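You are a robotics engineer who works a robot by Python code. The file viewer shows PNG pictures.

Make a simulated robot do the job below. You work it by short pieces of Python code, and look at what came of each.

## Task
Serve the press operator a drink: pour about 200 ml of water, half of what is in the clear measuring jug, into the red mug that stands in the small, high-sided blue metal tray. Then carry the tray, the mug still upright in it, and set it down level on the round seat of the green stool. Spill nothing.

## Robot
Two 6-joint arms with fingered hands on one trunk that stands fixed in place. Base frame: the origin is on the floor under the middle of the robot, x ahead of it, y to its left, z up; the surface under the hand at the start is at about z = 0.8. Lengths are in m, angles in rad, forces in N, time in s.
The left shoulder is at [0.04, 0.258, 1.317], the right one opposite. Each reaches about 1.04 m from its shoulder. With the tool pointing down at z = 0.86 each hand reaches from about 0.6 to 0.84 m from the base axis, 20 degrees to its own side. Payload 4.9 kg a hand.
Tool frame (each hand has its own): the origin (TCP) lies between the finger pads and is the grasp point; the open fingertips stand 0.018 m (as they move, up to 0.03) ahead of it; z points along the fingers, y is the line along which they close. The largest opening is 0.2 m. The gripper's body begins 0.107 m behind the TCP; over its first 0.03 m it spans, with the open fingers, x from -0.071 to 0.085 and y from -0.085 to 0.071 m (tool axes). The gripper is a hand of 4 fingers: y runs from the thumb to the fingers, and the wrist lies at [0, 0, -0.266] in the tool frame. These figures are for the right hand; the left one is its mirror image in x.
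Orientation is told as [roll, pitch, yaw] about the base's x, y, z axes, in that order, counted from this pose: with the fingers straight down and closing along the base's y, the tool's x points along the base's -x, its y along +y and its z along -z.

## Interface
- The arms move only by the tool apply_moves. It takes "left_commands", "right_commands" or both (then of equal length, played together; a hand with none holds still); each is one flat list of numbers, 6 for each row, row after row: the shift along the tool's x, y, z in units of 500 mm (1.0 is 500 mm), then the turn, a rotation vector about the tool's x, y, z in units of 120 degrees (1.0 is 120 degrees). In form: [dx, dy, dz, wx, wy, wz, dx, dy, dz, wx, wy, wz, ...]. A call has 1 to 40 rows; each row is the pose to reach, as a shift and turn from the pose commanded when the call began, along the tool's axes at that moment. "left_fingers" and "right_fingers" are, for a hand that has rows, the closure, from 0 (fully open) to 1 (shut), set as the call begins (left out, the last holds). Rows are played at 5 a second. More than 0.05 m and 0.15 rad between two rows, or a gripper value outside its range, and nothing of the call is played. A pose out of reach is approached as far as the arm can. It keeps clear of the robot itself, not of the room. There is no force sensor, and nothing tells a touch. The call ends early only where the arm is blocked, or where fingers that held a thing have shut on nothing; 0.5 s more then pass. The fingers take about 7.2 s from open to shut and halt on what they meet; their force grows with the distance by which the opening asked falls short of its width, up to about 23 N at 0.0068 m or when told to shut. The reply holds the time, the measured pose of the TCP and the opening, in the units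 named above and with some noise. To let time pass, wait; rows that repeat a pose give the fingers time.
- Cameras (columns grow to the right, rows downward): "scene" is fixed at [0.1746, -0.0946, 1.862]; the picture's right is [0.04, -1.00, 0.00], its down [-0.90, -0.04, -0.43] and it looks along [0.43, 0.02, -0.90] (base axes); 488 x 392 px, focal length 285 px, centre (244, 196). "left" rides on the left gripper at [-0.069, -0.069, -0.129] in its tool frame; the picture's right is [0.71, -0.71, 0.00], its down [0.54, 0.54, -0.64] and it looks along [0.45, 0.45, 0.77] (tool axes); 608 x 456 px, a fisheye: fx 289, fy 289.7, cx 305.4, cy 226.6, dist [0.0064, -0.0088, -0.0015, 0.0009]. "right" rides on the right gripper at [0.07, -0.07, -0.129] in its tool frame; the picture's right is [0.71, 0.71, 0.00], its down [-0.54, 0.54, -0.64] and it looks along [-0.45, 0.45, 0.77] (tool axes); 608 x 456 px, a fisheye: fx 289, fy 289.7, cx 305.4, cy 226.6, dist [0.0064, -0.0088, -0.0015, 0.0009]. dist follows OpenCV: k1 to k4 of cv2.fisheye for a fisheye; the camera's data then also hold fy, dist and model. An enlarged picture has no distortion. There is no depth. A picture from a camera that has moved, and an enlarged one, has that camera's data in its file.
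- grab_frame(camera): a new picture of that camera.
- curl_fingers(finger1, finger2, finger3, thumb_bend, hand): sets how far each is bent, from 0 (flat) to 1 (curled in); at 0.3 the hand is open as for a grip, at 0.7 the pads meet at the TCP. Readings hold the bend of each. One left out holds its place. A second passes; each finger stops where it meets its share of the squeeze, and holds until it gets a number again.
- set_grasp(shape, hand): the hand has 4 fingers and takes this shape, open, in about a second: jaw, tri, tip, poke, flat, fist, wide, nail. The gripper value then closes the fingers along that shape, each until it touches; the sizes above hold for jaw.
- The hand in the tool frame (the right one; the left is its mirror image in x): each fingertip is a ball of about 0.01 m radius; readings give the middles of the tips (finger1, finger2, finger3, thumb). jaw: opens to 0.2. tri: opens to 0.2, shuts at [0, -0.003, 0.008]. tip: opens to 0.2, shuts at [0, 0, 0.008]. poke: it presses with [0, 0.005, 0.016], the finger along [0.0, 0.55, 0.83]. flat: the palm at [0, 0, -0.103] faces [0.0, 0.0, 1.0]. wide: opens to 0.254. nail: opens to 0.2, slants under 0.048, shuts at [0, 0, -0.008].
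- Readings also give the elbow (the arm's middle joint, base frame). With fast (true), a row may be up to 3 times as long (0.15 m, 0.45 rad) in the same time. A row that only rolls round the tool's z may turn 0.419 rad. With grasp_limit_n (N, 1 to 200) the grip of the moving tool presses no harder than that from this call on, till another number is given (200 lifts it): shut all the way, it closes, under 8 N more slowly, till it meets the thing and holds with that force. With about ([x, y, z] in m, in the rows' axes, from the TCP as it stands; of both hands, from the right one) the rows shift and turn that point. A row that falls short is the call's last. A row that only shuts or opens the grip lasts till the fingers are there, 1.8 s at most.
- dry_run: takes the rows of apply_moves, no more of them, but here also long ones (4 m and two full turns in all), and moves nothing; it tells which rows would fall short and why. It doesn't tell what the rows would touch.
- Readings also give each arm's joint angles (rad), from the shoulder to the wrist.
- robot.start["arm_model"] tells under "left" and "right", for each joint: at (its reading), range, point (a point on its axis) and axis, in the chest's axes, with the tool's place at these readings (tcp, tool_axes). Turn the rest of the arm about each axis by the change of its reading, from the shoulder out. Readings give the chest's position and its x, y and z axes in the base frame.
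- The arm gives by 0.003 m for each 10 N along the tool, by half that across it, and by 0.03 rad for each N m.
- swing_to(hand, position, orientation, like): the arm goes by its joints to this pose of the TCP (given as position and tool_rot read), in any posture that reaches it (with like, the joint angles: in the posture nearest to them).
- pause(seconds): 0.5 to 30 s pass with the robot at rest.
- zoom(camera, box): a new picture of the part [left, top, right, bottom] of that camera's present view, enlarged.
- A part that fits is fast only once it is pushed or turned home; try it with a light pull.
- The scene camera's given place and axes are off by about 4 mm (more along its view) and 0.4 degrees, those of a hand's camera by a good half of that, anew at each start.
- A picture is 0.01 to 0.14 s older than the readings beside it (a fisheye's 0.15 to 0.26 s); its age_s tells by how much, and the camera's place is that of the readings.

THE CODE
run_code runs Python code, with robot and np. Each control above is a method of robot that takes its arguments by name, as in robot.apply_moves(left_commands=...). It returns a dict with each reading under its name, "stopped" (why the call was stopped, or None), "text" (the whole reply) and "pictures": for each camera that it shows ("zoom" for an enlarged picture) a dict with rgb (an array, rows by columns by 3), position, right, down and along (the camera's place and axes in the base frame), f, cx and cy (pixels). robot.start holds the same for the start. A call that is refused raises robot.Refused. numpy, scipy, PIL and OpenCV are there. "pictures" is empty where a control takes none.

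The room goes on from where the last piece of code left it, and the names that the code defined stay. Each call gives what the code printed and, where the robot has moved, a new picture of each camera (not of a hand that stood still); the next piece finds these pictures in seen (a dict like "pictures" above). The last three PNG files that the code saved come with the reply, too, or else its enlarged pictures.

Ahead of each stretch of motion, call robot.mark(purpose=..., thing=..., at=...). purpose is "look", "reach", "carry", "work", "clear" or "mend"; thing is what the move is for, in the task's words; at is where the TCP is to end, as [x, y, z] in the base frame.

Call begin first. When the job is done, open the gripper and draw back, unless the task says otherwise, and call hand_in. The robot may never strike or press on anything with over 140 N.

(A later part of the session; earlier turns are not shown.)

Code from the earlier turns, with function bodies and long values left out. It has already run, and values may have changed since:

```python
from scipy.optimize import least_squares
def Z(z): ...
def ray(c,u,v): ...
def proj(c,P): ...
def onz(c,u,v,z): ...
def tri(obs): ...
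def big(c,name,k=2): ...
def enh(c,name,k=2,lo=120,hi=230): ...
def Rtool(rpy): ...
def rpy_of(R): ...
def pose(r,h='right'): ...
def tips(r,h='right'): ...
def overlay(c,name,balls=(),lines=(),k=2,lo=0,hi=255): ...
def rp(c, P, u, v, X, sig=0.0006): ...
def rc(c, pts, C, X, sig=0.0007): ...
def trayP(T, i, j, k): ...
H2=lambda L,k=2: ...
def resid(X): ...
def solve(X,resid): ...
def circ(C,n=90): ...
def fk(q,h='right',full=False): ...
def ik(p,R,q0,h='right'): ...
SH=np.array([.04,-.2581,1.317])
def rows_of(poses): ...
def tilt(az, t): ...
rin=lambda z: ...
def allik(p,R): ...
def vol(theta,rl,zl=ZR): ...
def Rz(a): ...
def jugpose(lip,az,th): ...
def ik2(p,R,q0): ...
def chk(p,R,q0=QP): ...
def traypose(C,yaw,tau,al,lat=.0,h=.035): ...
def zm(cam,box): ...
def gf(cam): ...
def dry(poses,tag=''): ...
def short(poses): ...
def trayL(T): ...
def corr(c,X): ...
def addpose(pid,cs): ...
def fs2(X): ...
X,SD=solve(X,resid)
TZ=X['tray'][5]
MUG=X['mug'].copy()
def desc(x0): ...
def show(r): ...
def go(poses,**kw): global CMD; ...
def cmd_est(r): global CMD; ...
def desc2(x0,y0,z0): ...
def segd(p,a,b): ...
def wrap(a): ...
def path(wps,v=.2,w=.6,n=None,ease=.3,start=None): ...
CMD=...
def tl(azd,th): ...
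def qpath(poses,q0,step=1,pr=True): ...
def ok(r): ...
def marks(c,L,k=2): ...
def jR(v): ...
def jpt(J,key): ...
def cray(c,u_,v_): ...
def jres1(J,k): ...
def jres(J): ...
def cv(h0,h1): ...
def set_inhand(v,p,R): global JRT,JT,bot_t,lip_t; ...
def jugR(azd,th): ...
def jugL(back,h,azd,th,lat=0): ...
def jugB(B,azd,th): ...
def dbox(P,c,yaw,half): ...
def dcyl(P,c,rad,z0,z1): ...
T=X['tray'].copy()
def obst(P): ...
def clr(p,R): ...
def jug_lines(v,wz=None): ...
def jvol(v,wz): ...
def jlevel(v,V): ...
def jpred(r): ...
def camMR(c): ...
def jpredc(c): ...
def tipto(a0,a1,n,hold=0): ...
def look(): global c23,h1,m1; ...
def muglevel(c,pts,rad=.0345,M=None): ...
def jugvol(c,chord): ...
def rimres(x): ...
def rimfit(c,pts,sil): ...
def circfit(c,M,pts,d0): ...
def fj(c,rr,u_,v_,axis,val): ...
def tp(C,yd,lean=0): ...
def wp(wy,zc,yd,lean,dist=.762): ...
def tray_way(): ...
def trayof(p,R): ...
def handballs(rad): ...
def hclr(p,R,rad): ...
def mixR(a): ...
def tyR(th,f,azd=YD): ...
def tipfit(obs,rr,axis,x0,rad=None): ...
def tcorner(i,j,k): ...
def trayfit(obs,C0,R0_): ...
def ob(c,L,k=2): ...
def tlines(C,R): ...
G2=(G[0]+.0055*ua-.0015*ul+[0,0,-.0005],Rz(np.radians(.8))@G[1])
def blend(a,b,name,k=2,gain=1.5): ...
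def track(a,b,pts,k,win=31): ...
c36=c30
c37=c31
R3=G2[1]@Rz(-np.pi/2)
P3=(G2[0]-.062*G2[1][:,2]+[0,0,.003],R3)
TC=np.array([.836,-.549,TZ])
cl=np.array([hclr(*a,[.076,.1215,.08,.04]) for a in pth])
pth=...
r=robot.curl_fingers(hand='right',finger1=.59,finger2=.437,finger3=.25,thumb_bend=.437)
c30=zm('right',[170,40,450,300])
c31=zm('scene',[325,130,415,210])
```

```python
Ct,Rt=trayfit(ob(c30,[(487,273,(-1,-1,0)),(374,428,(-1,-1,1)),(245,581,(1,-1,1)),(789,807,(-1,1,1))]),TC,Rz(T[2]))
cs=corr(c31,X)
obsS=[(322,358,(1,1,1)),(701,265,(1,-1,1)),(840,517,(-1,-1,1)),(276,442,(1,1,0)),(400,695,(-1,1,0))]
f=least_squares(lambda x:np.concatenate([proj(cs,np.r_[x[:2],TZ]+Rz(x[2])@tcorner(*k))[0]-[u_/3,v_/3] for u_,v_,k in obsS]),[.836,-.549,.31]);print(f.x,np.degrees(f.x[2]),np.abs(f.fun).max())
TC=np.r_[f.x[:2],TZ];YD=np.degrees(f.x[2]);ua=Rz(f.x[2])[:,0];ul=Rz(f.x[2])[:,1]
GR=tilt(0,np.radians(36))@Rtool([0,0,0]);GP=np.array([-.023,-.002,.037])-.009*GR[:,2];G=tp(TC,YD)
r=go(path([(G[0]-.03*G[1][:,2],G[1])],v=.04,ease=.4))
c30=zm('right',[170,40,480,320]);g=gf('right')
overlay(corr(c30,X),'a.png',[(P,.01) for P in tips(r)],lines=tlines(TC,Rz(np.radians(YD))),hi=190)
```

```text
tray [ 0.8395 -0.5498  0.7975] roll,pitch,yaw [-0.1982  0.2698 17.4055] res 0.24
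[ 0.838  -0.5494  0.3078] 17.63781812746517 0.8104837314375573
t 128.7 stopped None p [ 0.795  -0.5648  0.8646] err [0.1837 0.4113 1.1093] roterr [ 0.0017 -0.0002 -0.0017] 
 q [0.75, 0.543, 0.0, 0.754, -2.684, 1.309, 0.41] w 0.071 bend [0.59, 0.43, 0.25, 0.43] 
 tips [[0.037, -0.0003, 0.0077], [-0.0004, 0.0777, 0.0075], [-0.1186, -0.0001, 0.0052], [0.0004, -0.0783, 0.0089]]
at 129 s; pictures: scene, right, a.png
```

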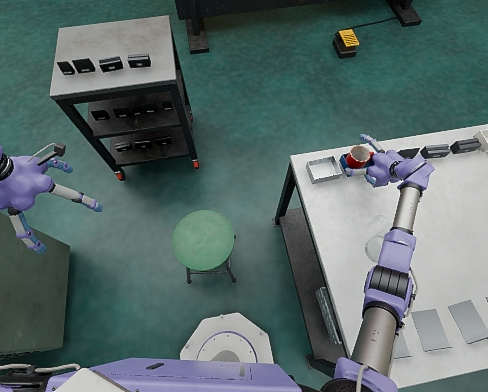

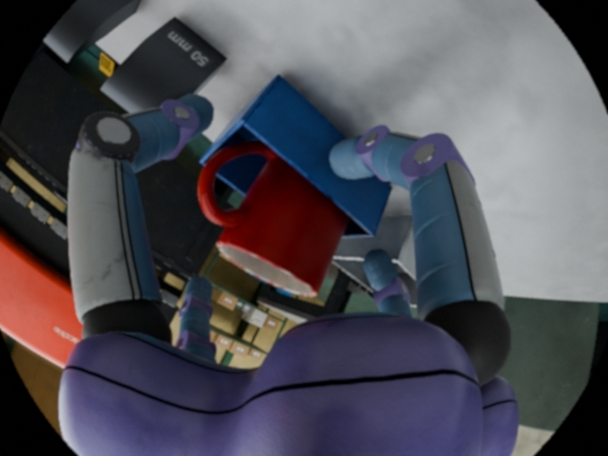

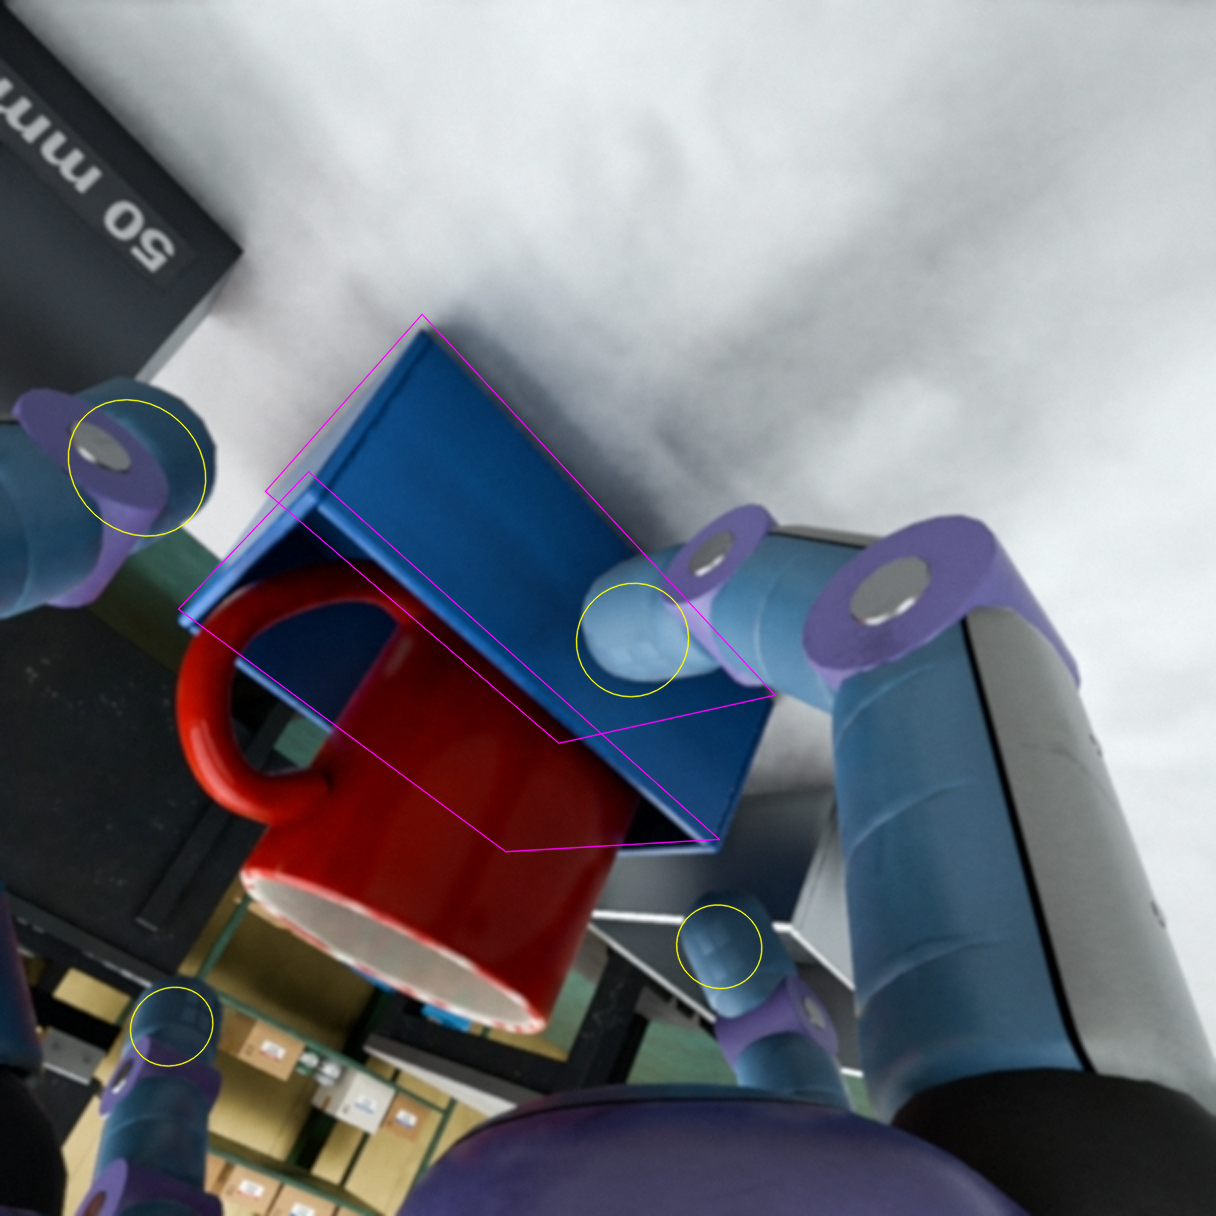

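```python
Ct,Rt=trayfit(ob(c30,[(421,329,(-1,-1,0)),(307,491,(-1,-1,1)),(178,623,(1,-1,1)),(718,853,(-1,1,1)),(774,703,(-1,1,0))]),TC,Rz(T[2]))
f1=tipfit([(c30,[(650,550),(610,570),(587,598),(583,630),(600,662),(640,681)],2)],r,0,[.04,.01,.01],.011)
th=tipfit([(c30,[(125,378),(170,390),(205,425),(217,465),(208,500),(180,528)],2)],r,1,[-.078,.01,.01],.011)
pip=fj(c30,r,889/2,588/2,1,-.012);dip=fj(c30,r,713/2,551/2,1,-.0103);print(pip,dip)
p,R=pose(r);dG=G[0]-CMD[0]
for n,t in(('f1',[f1[0],0,f1[1]]),('dip',dip*[1,0,1]),('pip',pip*[1,0,1]),('thumb',[0,th[0],th[1]]),('f2',[0,.0777,.011]),('f2dip',[0,.0895,-.008]),('f1 read',r['right_fingertips'][0])): print(n,Rt.T@(p+dG+R@np.array(t)-Ct))
print('grey corner',Rz(np.radians(YD)).T@(X['g1']-TC))
```

```text
tray [ 0.8379 -0.548   0.7975] roll,pitch,yaw [-0.4049  0.021  17.5888] res 0.56
[0.0403 0.0124 0.01  ] [ 0.9 -0.4  0.1  0.3  0.1  0.3]
[-0.0789  0.0148  0.01  ] [ 0.6  0.2 -0.  -0.  -0.   0.6]
[ 0.074  -0.012  -0.0459] [ 0.0589 -0.0103 -0.0068]
f1 [-0.0536 -0.003   0.0091]
dip [-0.0799 -0.003   0.0136]
pip [-0.1152 -0.0032  0.0363]
thumb [-0.0197 -0.0821  0.0302]
f2 [-0.0218  0.0745  0.0346]
f2dip [-0.033   0.0862  0.0501]
f1 read [-0.0537 -0.0033  0.0148]
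grey corner [-0.0404  0.0971  0.0426]
at 129 s; pictures: none, as the robot has not moved
```

```python
G=(G[0]+.0015*ul+[0,0,.0005],G[1])
r=go(path([G],v=.03,ease=.4))
r=robot.curl_fingers(hand='right',finger2=.7,thumb_bend=.7);show(r)
r=robot.pause(seconds=1.0);show(r)
c34=zm('right',[170,40,480,320]);c35=zm('scene',[325,130,405,200]);rT=r
r=go([(G[0]+[0,0,dz],G[1]) for dz in(.0005,.0015,.003,.0048,.006,.006,.006)])
c30=zm('right',[170,40,480,320]);c31=zm('scene',[325,130,405,200])
blend(c34,c30,'a.png');blend(c35,c31,'b.png',3,1.1)
```

```text
t 130.5 stopped None p [ 0.8103 -0.558   0.841 ] err [-0.8664  0.4389  1.2798] roterr [ 0.0017 -0.0002 -0.0017] 
 q [0.845, 0.499, 0.0, 0.562, -2.674, 1.211, 0.356] w 0.0711 bend [0.59, 0.43, 0.25, 0.43] 
 tips [[0.037, -0.0003, 0.0077], [-0.0004, 0.0777, 0.0075], [-0.1186, -0.0001, 0.0052], [0.0004, -0.0783, 0.0089]]
t 131.8 stopped None p [ 0.8094 -0.5592  0.8414] err [-1.7664 -0.7611  1.6798] roterr [-0.0015 -0.0033 -0.0036] 
 q [0.841, 0.501, 0.0, 0.571, -2.677, 1.211, 0.36] w 0.0571 bend [0.6, 0.44, 0.25, 0.6] 
 tips [[0.0356, -0.0003, 0.0083], [-0.0007, 0.0726, 0.0146], [-0.1186, -0.0001, 0.0052], [-0.0003, -0.0623, 0.0188]]
t 132.8 stopped None p [ 0.8097 -0.5593  0.8416] err [-1.4664 -0.8611  1.8798] roterr [-0.0015 -0.0033 -0.0036] 
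 q [0.841, 0.501, 0.0, 0.569, -2.676, 1.211, 0.36] w 0.0549 bend [0.6, 0.43, 0.25, 0.61] 
 tips [[0.0362, -0.0016, 0.0077], [-0.002, 0.0742, 0.0149], [-0.1186, -0.0001, 0.0052], [0.0004, -0.0607, 0.0197]]
t 134.2 stopped None p [ 0.8115 -0.5583  0.845 ] err [ 0.3336  0.1389 -0.7202] roterr [ 0.0002 -0.0006 -0.0018] 
 q [0.84, 0.501, 0.0, 0.581, -2.684, 1.223, 0.367] w 0.0542 bend [0.59, 0.43, 0.25, 0.61] 
 tips [[0.0362, -0.0016, 0.0077], [0.0009, 0.0748, 0.0149], [-0.1186, -0.0001, 0.0052], [-0.0005, -0.06, 0.0197]]
at 134 s; pictures: scene, right, a.png, b.png
```

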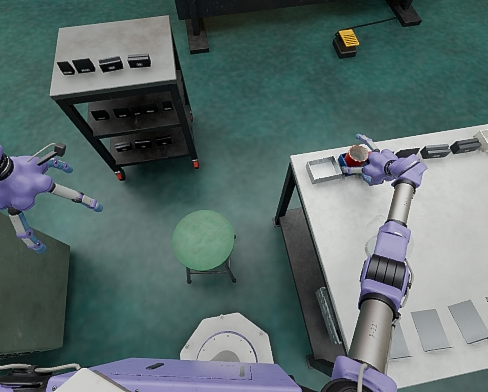

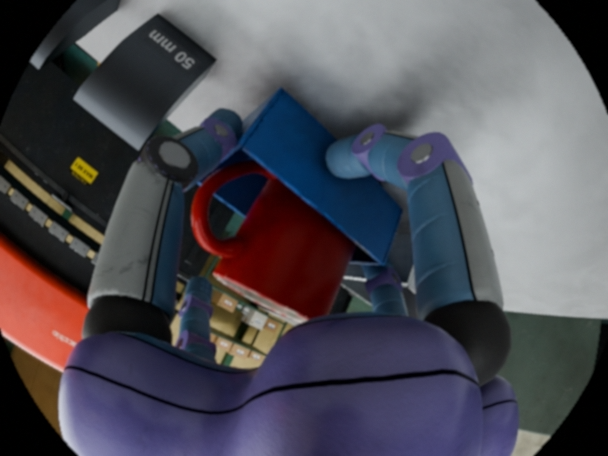

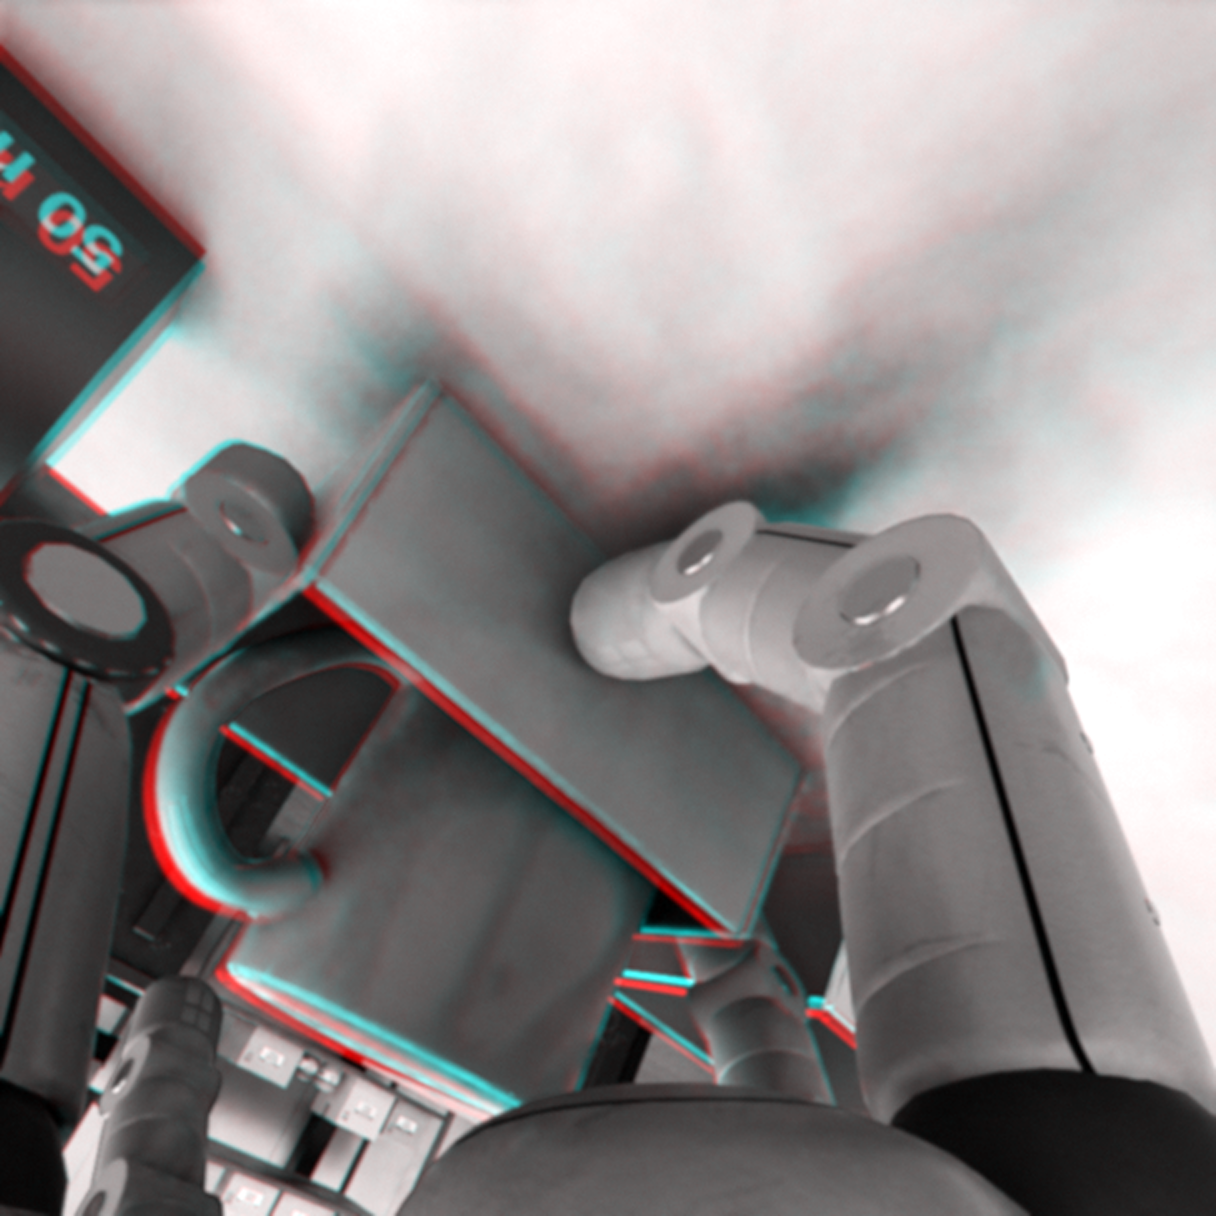

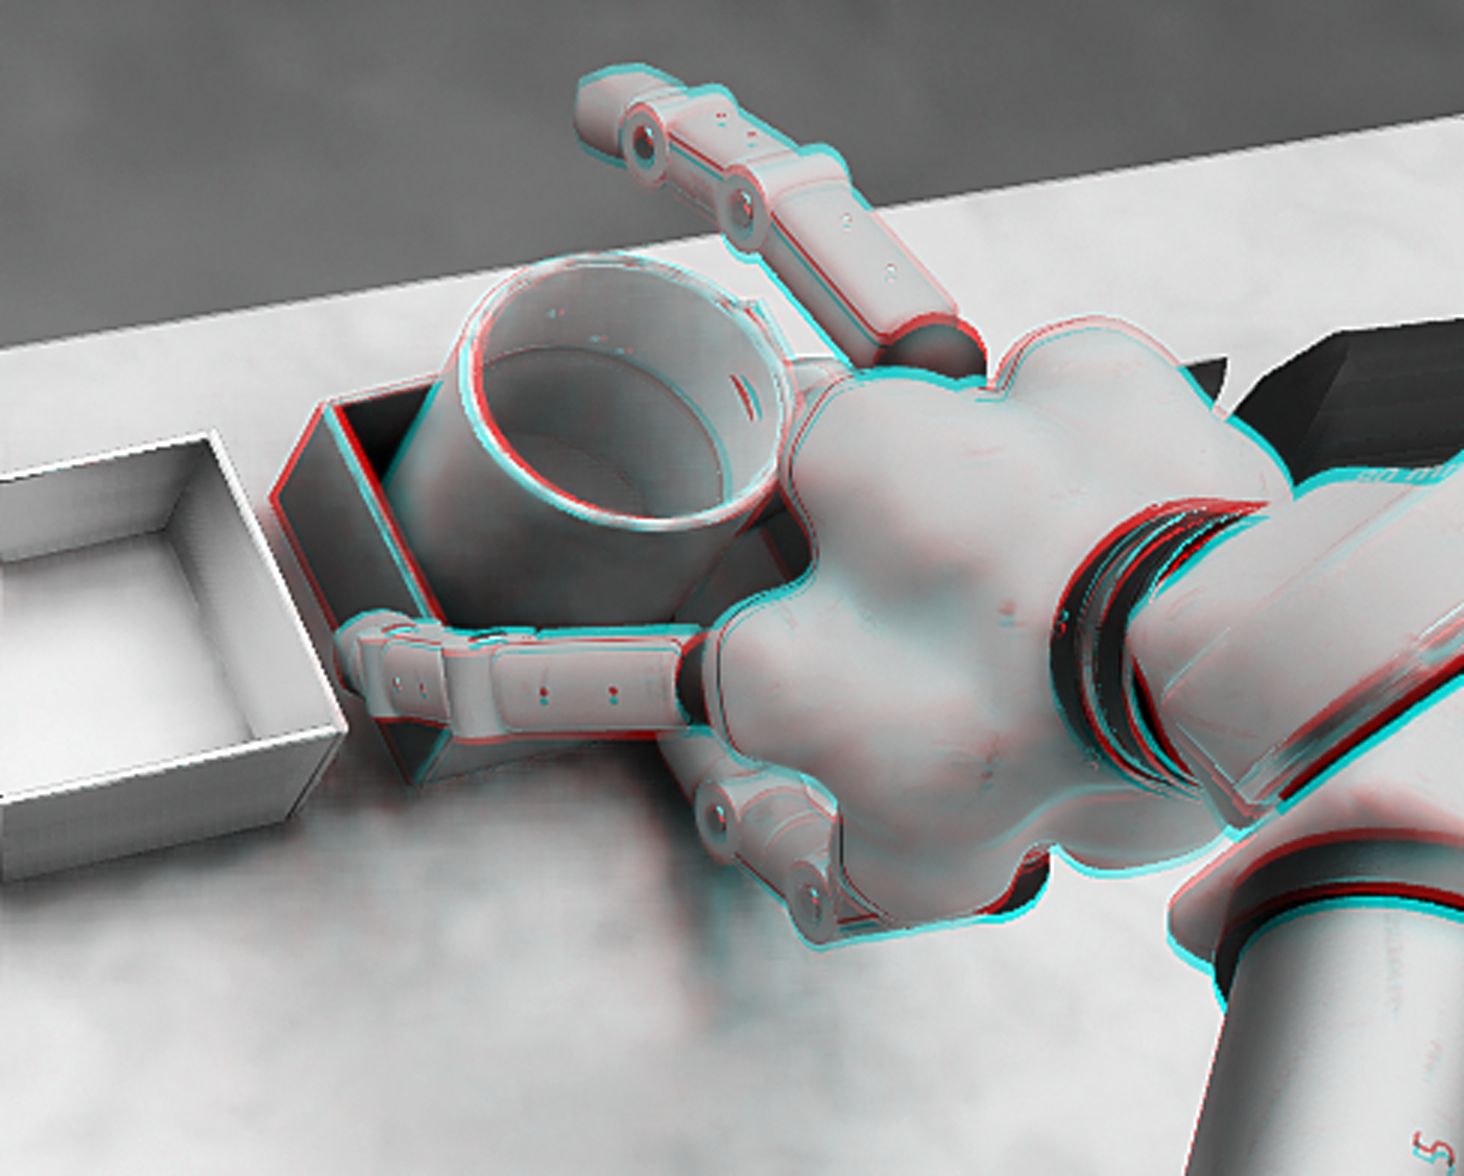

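```python
pts=[(430,386),(297,585),(165,693),(740,941),(802,770)];ij=[(-1,-1,0),(-1,-1,1),(1,-1,1),(-1,1,1),(-1,1,0)]
p0_,p1_=track(c34,c30,pts,2,21);print(p1_-p0_)
A=trayfit([(c34,*p,k) for p,k in zip(p0_,ij)],TC,Rz(T[2]));B=trayfit([(c34,*p,k) for p,k in zip(p1_,ij)],TC,Rz(T[2]));print('slip',B[0]-A[0])
d0,d1=track(c34,c30,[(95,255),(60,225),(198,262)],2,25);print(d1-d0)
Pd=onz(corr(c34,X),*d0[2],TZ+.002);print('1mm down',proj(corr(c34,X),Pd-[0,0,.001])-proj(corr(c34,X),Pd),'1mm left',proj(corr(c34,X),Pd+.001*ul)-proj(corr(c34,X),Pd))
p,R=pose(rT)
for t in r['right_fingertips']: print(B[1].T@(p+R@np.array(t)-B[0]))
enh(c30,'a.png',2,0,170)
```

```text
[[ 4.9413 -1.142 ]
 [ 6.6535 -3.2152]
 [ 4.9921 -1.3115]
 [ 3.7985 -3.9375]
 [ 3.5037 -3.7371]]
tray [ 0.8424 -0.5425  0.7969] roll,pitch,yaw [-1.3939  0.0537 17.226 ] res 1.36
tray [ 0.8421 -0.5413  0.7945] roll,pitch,yaw [-1.5823 -0.1121 17.4597] res 1.27
slip [-0.0003  0.0012 -0.0024]
[[ 0.304  -8.5504]
 [ 0.2687 -8.6863]
 [ 0.2644 -7.7549]]
1mm down [[ 1.5954 -1.7438]] 1mm left [[2.5244 2.4475]]
[-0.0609 -0.0096  0.0194]
[-0.0281  0.0664  0.0362]
[ 0.0628 -0.0105  0.1125]
[-0.0242 -0.0683  0.0298]
at 134 s; pictures: a.png
```

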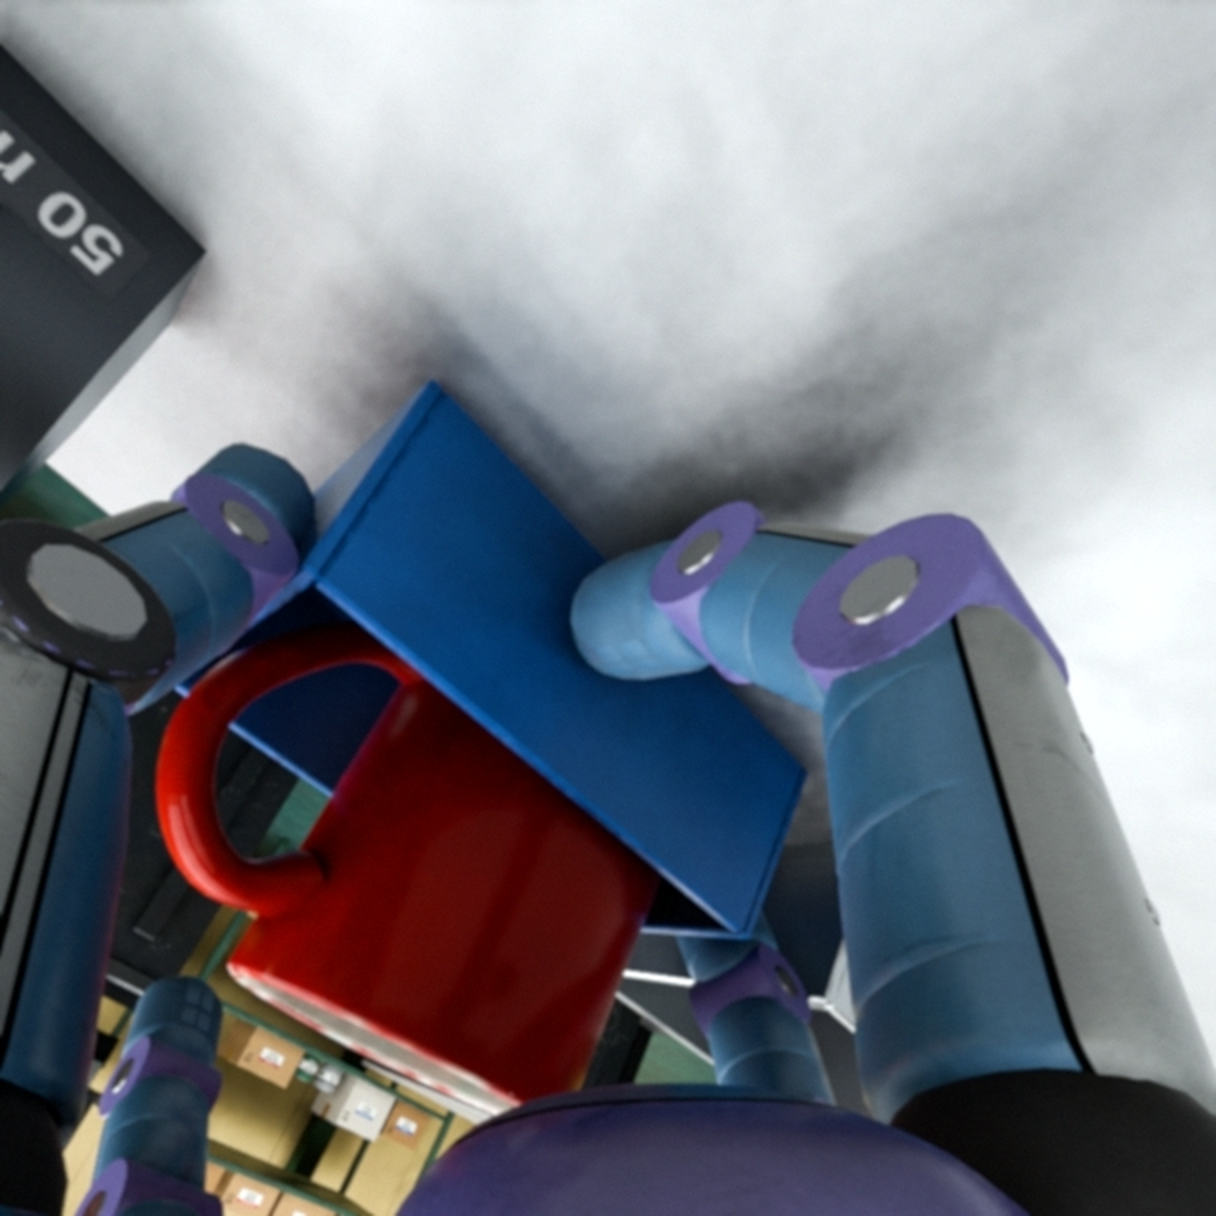

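```python
c36=c30;c37=c31
r=go([(G[0]+[0,0,dz],G[1]) for dz in(.0068,.008,.0092,.01,.01,.01,.01)])
c30=zm('right',[170,40,480,320]);c31=zm('scene',[325,130,405,200])
p0_,p1_=track(c36,c30,[tuple(2*x) for x in p1_],2,21)
A=trayfit([(c34,*p,k) for p,k in zip(p0_,ij)],TC,Rz(T[2]));B=trayfit([(c34,*p,k) for p,k in zip(p1_,ij)],TC,Rz(T[2]));print('slip',B[0]-A[0])
d0,d1=track(c36,c30,[(95,240),(60,210),(198,250)],2,25);print(d1-d0)
blend(c36,c30,'a.png');blend(c37,c31,'b.png',2,1.1)
```

```text
t 135.7 stopped None p [ 0.8107 -0.558   0.8502] err [-0.4664  0.4389  0.4798] roterr [ 0.0002 -0.0006 -0.0018] 
 q [0.833, 0.504, 0.0, 0.604, -2.691, 1.237, 0.375] w 0.0537 bend [0.59, 0.43, 0.25, 0.61] 
 tips [[0.0362, -0.0016, 0.0077], [-0.0002, 0.0762, 0.015], [-0.1186, -0.0001, 0.0052], [-0.0005, -0.06, 0.0197]]
tray [ 0.8421 -0.5413  0.7945] roll,pitch,yaw [-1.5823 -0.1121 17.4597] res 1.27
tray [ 0.8425 -0.5398  0.7892] roll,pitch,yaw [-1.3665 -0.3314 17.9214] res 1.46
slip [ 0.0005  0.0015 -0.0053]
[[  8.1622 -10.2665]
 [  8.491  -10.3369]
 [  6.9165  -9.6782]]
at 136 s; pictures: scene, right, a.png, b.png
```

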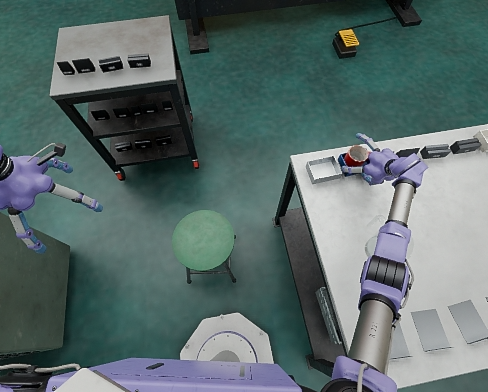

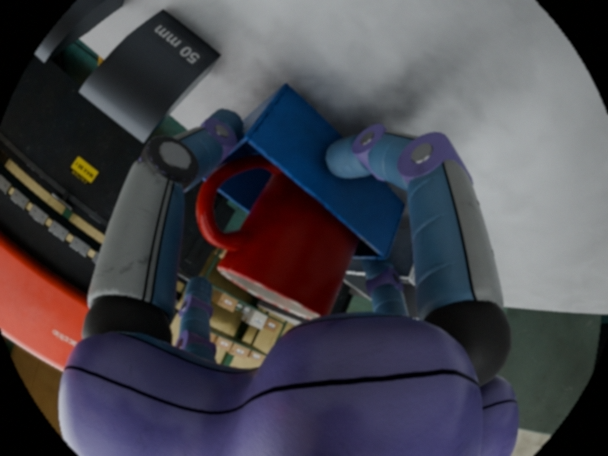

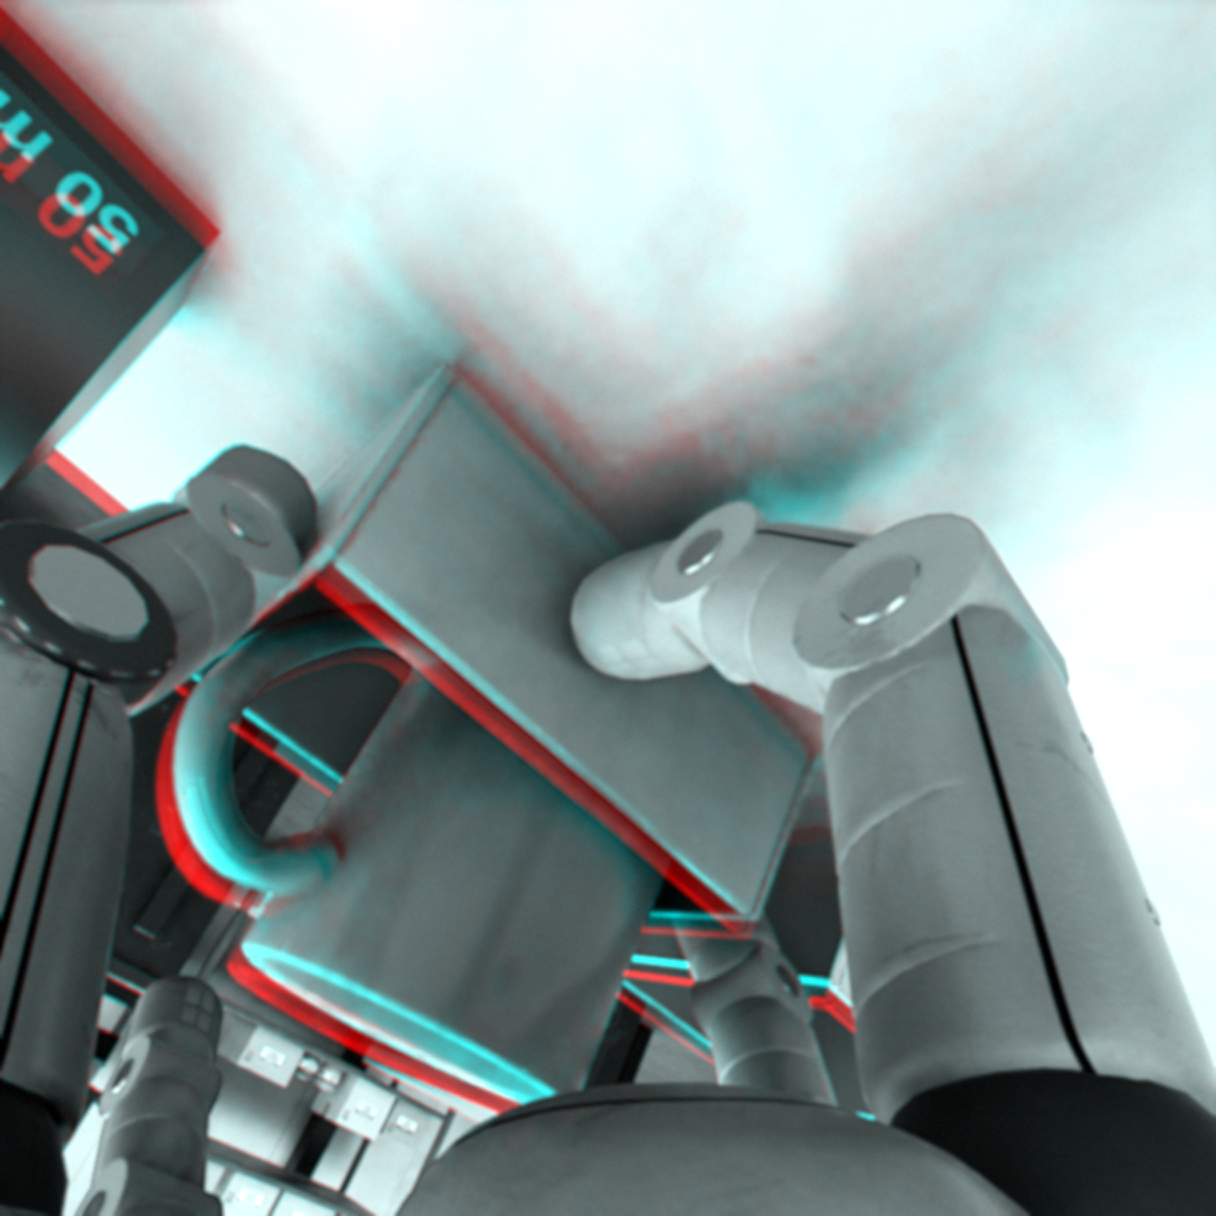

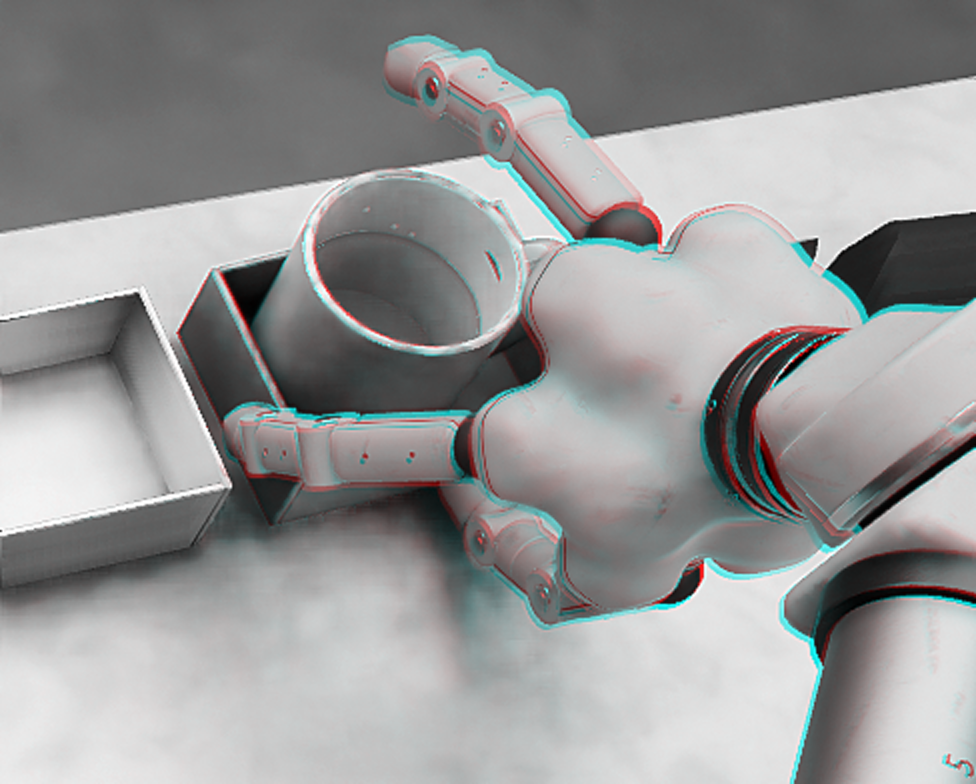

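```python
robot.mark(purpose='mend',thing='slide the blue metal tray nearer, for a four-finger grip',at=(G[0]-.105*ua).tolist())
c36=c30;c37=c31
r=go(path([(G[0]+[0,0,.001]-.001*ua,G[1]),(G[0]+[0,0,.0]-.015*ua,G[1])],v=.015,ease=.3))
c30=zm('right',[170,40,480,320]);c31=zm('scene',[325,130,405,200])
p0_,p1_=track(c36,c30,[tuple(2*x) for x in p1_],2,21)
A=trayfit([(c34,*p,k) for p,k in zip(p0_,ij)],TC,Rz(T[2]));B=trayfit([(c34,*p,k) for p,k in zip(p1_,ij)],TC,Rz(T[2]));print('slip',B[0]-A[0])
blend(c37,c31,'b.png',2,1.1)
for d in(.08,.095,.11): print(d,hclr(G[0]-d*ua,G[1],[.036,.076,.119,.06]))
```

```text
t 138.1 stopped None p [ 0.7998 -0.5625  0.8438] err [2.9284 0.4839 4.0798] roterr [ 0.0039 -0.0068  0.0003] 
 q [0.773, 0.522, 0.0, 0.668, -2.658, 1.241, 0.384] w 0.0547 bend [0.59, 0.42, 0.25, 0.62] 
 tips [[0.0375, 0.0011, 0.0074], [-0.0034, 0.0768, 0.0153], [-0.1186, -0.0001, 0.0052], [-0.0002, -0.0577, 0.0199]]
tray [ 0.8425 -0.5398  0.7892] roll,pitch,yaw [-1.3665 -0.3314 17.9214] res 1.46
tray [ 0.8436 -0.538   0.7954] roll,pitch,yaw [-0.8606  0.0054 18.5603] res 2.09
slip [0.0011 0.0018 0.0062]
0.08 [ 0. 47. 59. 93.  7. 63. 39.]
0.095 [ 0. 54. 74. 94.  7. 55. 27.]
0.11 [ 0. 54. 89. 98.  7. 45. 17.]
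at 138 s; pictures: scene, right, b.png
```

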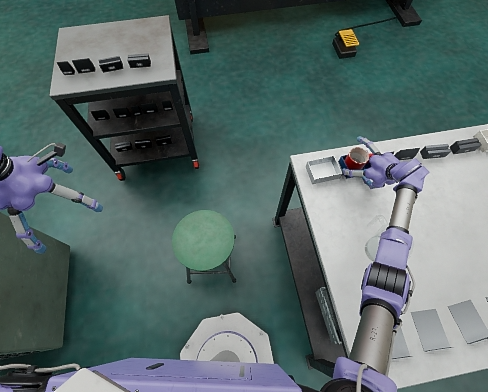

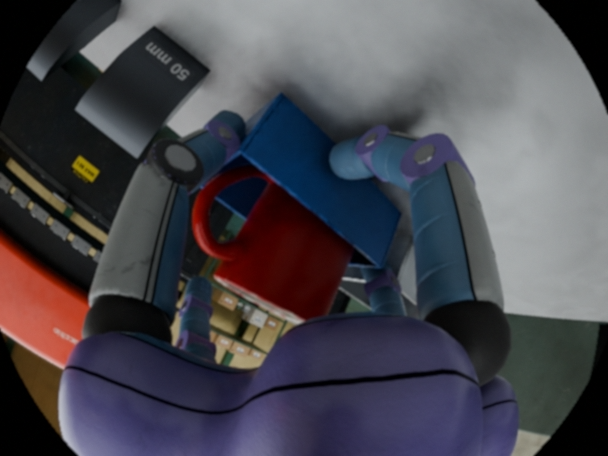

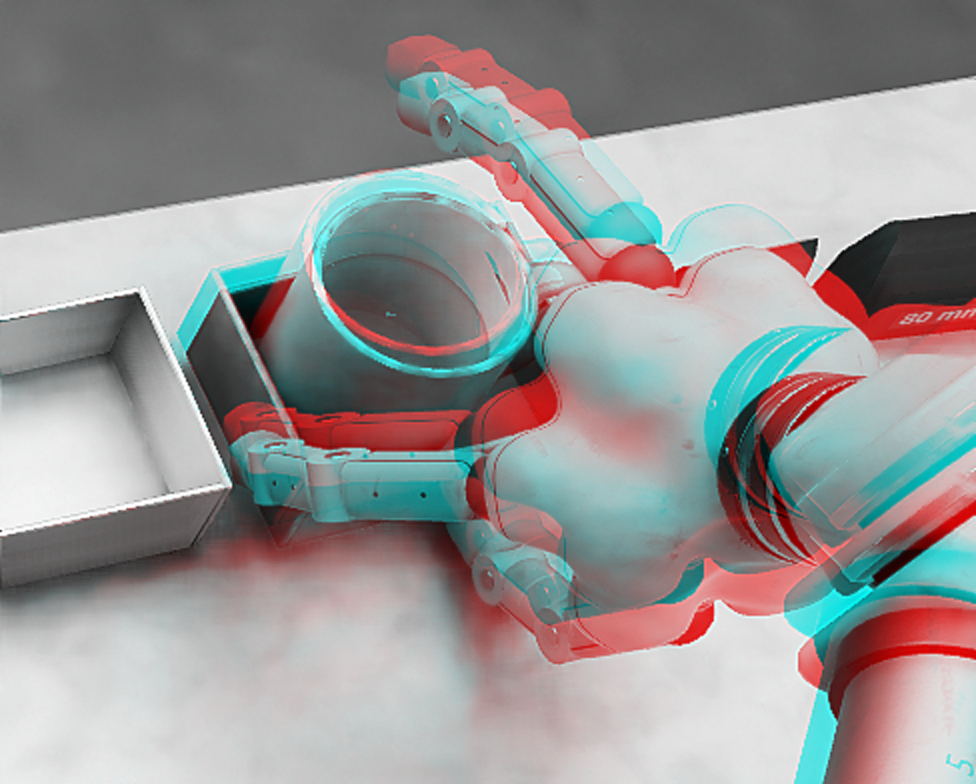

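```python
print(CMD)
print(r['text'][:1500])
a=robot.grab_frame(camera='scene'); b=robot.grab_frame(camera='right')
from PIL import Image
Image.fromarray(a['pictures']['scene']['rgb']).resize((976,784)).save('s.png')
Image.fromarray(b['pictures']['right']['rgb']).resize((1216,912)).save('r.png')
```

```text
[array([ 0.7969, -0.563 ,  0.8397]), array([[-0.771 , -0.303 ,  0.5602],
       [-0.2451,  0.953 ,  0.1781],
       [-0.5878, -0.    , -0.809 ]])]
t: 138.1
left_position: [0.4451, 0.405, 1.1951]
left_tool_rot: [-0.001, -0.001, 0.002]
left_gripper_width: 0.1997
left_shape: jaw
left_bend: [0.3, 0.3, 0.3, 0.3]
left_fingertips: [[-0.1107, 0.0, 0.0078], [0.0003, 0.1094, 0.008], [0.1094, -0.0002, 0.0082], [-0.0005, -0.1098, 0.0083]]
left_joint angles: [-0.031, 2.386, 0.0, 2.061, -1.232, 1.41, -1.618]
left_elbow: [0.0809, 0.5148, 1.5892]
right_position: [0.7998, -0.5625, 0.8438]
right_tool_rot: [0.002, -0.636, 0.307]
right_gripper_width: 0.0547
right_shape: fingers
right_bend: [0.59, 0.42, 0.25, 0.62]
right_fingertips: [[0.0375, 0.0011, 0.0074], [-0.0034, 0.0768, 0.0153], [-0.1186, -0.0001, 0.0052], [-0.0002, -0.0577, 0.0199]]
right_joint angles: [0.773, 0.522, 0.0, 0.668, -2.658, 1.241, 0.384]
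right_elbow: [0.2896, -0.4458, 1.1062]
right joints allow a turn about the tool's z of: [2.618, -3.316]
chest position: [-0.0005, -0.0004, 1.3169]
chest axes: [[1.0, 0.0, 0.0001], [0.0, 1.0, -0.0001], [-0.0001, 0.0001, 1.0]]
at 138 s; pictures: s.png, r.png
```

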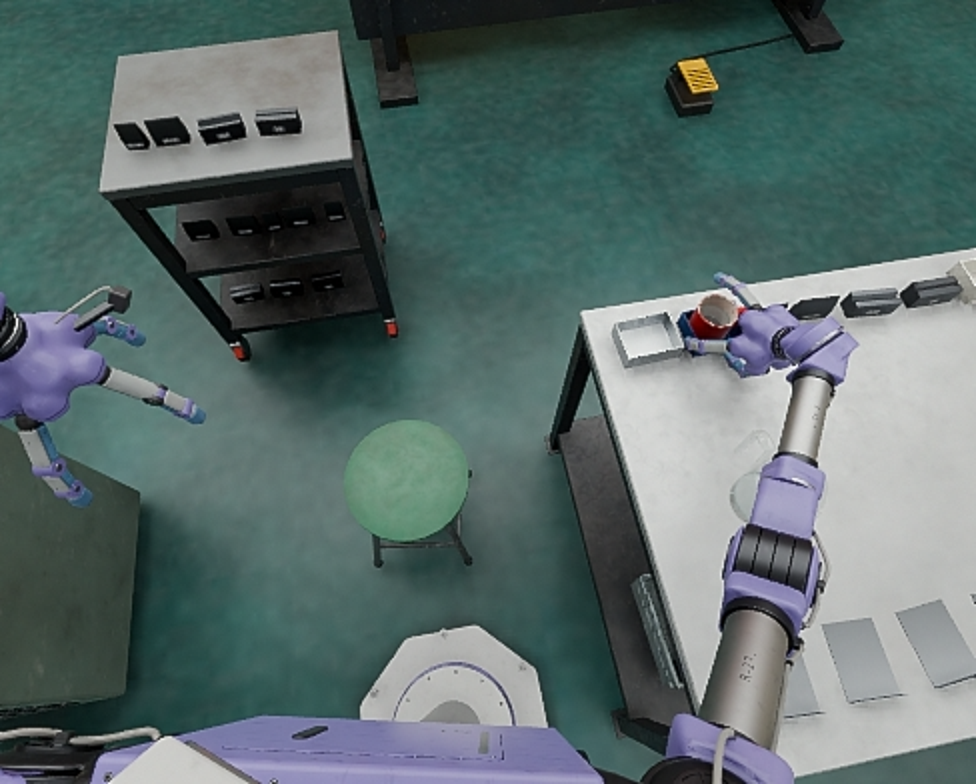

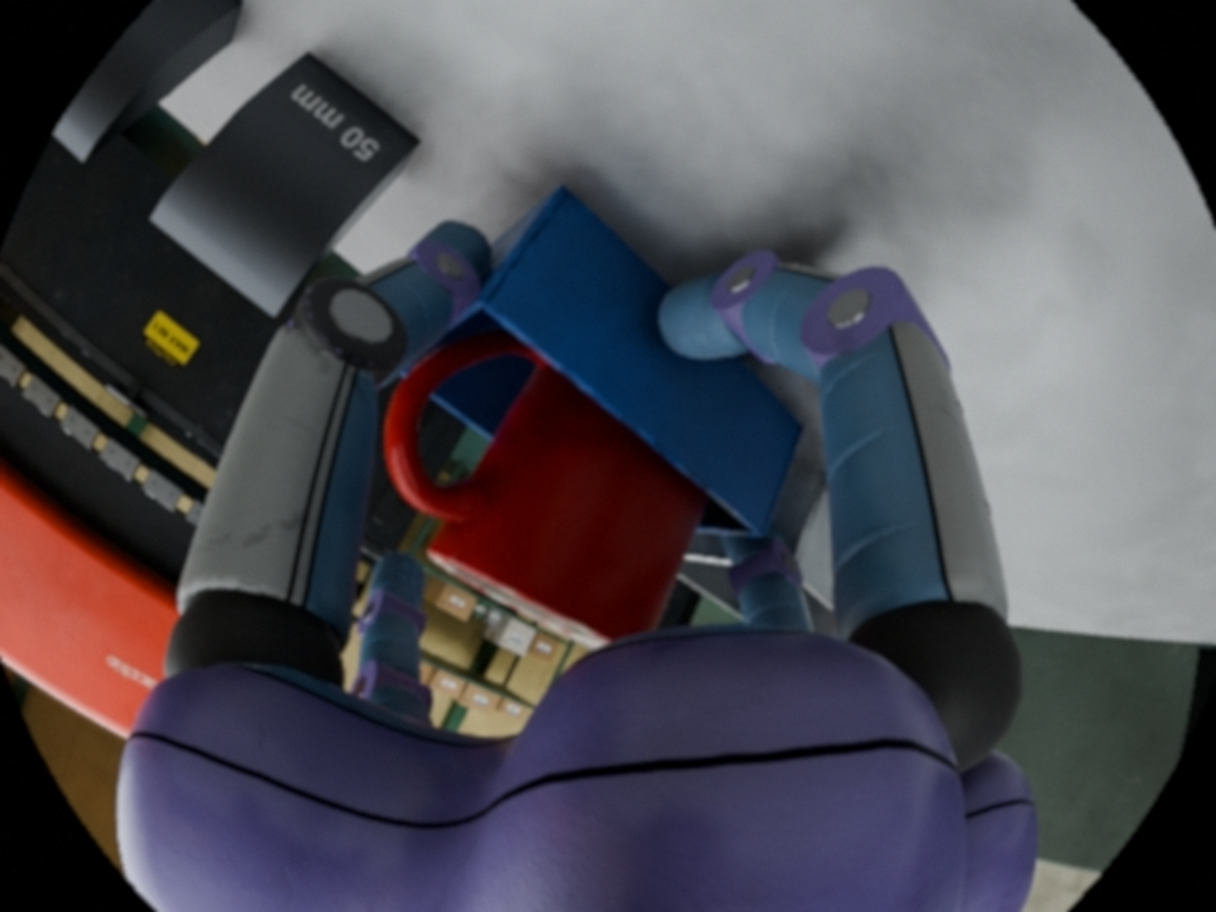

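```python
def armq(w,q0=(0.6,0.2,0.7)):
    def f(x):
        q=np.array([x[0],x[1],0,x[2],0,0,0]);return fk(q,full=True)[2][5]-w
    s=least_squares(f,q0,bounds=([-1.15,-1,.175],[2.9,1.57,2.5]));return s.x,np.linalg.norm(s.fun)
def mintilt(w,q5=-2.83):
    x,e=armq(np.array(w));best=None
    for q6 in np.linspace(0,2.2,221):
        R=fk(np.array([x[0],x[1],0,x[2],q5,q6,0]))[1];t=np.degrees(np.arccos(-R[2,2]))
        if best is None or t<best[0]: best=(round(t,1),round(np.degrees(np.arctan2(R[1,2],R[0,2]))),round(q6,2))
    return x,round(e,4),best
for w in [(.68,-.62,1.08),(.70,-.58,1.08),(.72,-.5,1.12),(.75,-.4,1.12),(.77,-.3,1.1),(.70,-.258,.95),(.62,-.2,.82),(.55,-.15,.76),(.5,-.105,.7175),(.476,-.12,.698),(.48,-.16,.70)]:
    print(w,round(np.linalg.norm(w-SH),3),mintilt(w),mintilt(w,2.83)[2])
```

```text
(0.68, -0.62, 1.08) 0.772 (array([1.0489, 0.4935, 0.2865]), np.float64(0.0), (np.float64(28.3), 31, np.float64(1.37))) (np.float64(2.4), -150, np.float64(1.7))
(0.7, -0.58, 1.08) 0.772 (array([1.0441, 0.4368, 0.3204]), np.float64(0.0), (np.float64(30.0), 35, np.float64(1.38))) (np.float64(0.7), -145, np.float64(1.7))
(0.72, -0.5, 1.12) 0.748 (array([0.9135, 0.3521, 0.6866]), np.float64(0.0), (np.float64(36.6), 46, np.float64(1.59))) (np.float64(6.2), 37, np.float64(1.9))
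(0.75, -0.4, 1.12) 0.75 (array([0.9512, 0.2023, 0.6637]), np.float64(0.0), (np.float64(41.2), 52, np.float64(1.54))) (np.float64(10.6), 49, np.float64(1.85))
(0.77, -0.3, 1.1) 0.763 (array([1.019 , 0.057 , 0.5089]), np.float64(0.0), (np.float64(42.7), 57, np.float64(1.41))) (np.float64(11.9), 52, np.float64(1.69))
(0.7, -0.258, 0.95) 0.755 (array([ 0.7487, -0.    ,  0.6098]), np.float64(0.0), (np.float64(38.9), 58, np.float64(1.25))) (np.float64(8.6), 57, np.float64(1.52))
(0.62, -0.2, 0.82) 0.766 (array([ 0.6276, -0.0779,  0.454 ]), np.float64(0.0), (np.float64(33.0), 59, np.float64(0.97))) (np.float64(5.4), 70, np.float64(1.23))
(0.55, -0.15, 0.76) 0.763 (array([ 0.4777, -0.1471,  0.506 ]), np.float64(0.0), (np.float64(33.1), 57, np.float64(0.82))) (np.float64(7.3), 75, np.float64(1.11))
(0.5, -0.105, 0.7175) 0.771 (array([ 0.4755, -0.2029,  0.3403]), np.float64(0.0), (np.float64(30.3), 60, np.float64(0.66))) (np.float64(7.8), 84, np.float64(0.93))
(0.476, -0.12, 0.698) 0.77 (array([ 0.4156, -0.1838,  0.3778]), np.float64(0.0), (np.float64(29.0), 63, np.float64(0.69))) (np.float64(6.8), 80, np.float64(0.9))
(0.48, -0.16, 0.7) 0.764 (array([ 0.3665, -0.1328,  0.4864]), np.float64(0.0), (np.float64(28.6), 57, np.float64(0.72))) (np.float64(5.0), 76, np.float64(0.97))
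at 138 s; pictures: none, as the robot has not moved
```

```python
TC0=TC.copy()
c0=gf('right')
pe=CMD[0]-0.07*ua+[0,0,.002]
print(hclr(pe,CMD[1],[.0375,.077,.119,.058]))
P=path([(CMD[0]-.01*ua+[0,0,.002],CMD[1]),(pe,CMD[1])],v=.045)
print(len(P),short(P))
qpath(P,r['right_joint angles'],pr=False)
robot.mark(purpose='mend',thing='blue tray',at=[float(x) for x in pe])
r=go(P)
```

```text
[ 2. 52. 64. 94.  8. 62. 35.]
12 every row is in reach
min [ 0.4983  0.5231  0.      0.6702 -2.6631  1.2452  0.3822  0.      0.7071] 
max [ 0.7691  0.6537  0.      1.0053 -2.5395  1.3052  0.4751  0.      0.7495]
t 140.8 stopped None p [ 0.7324 -0.5839  0.8434] err [2.2378 0.2938 1.6798] roterr [ 0.0033 -0.0049 -0.0017] 
 q [0.499, 0.654, 0.0, 1.005, -2.534, 1.302, 0.478] w 0.0545 bend [0.59, 0.42, 0.25, 0.62] 
 tips [[0.0375, 0.0011, 0.0074], [-0.0034, 0.0768, 0.0153], [-0.1186, -0.0001, 0.0052], [-0.0002, -0.0577, 0.0199]]
at 141 s; pictures: scene, right
```

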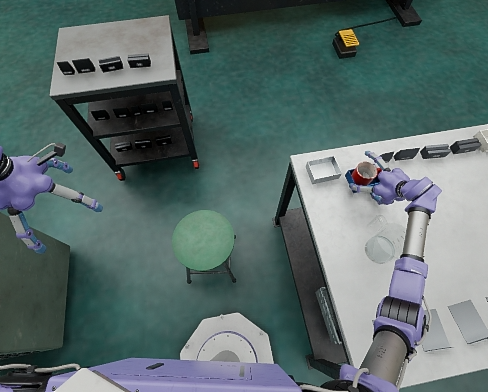

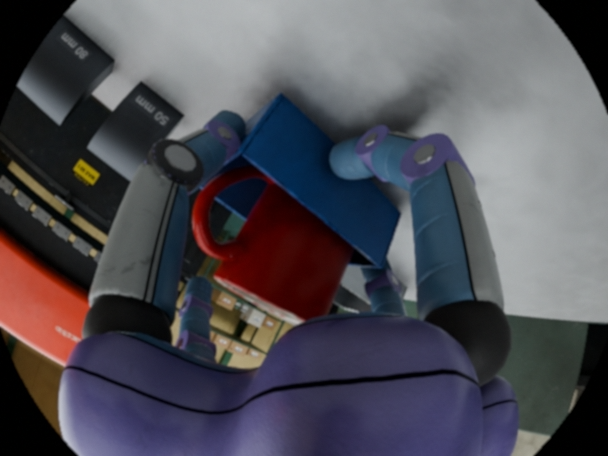

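```python
c1=zm('right',[170,70,440,340]);s1=zm('scene',[330,145,400,205])
TCn=np.array([0.830,-0.544,TZ])-.0705*ua
print(c1['rgb'].shape,s1['rgb'].shape)
overlay(corr(c1,X),'a.png',lines=tlines(TCn,Rz(np.radians(18))),k=2,hi=180)
overlay(corr(s1,X),'b.png',lines=tlines(TCn,Rz(np.radians(18))),k=2)
```

```text
(608, 608, 3) (392, 488, 3)
at 141 s; pictures: a.png, b.png
```

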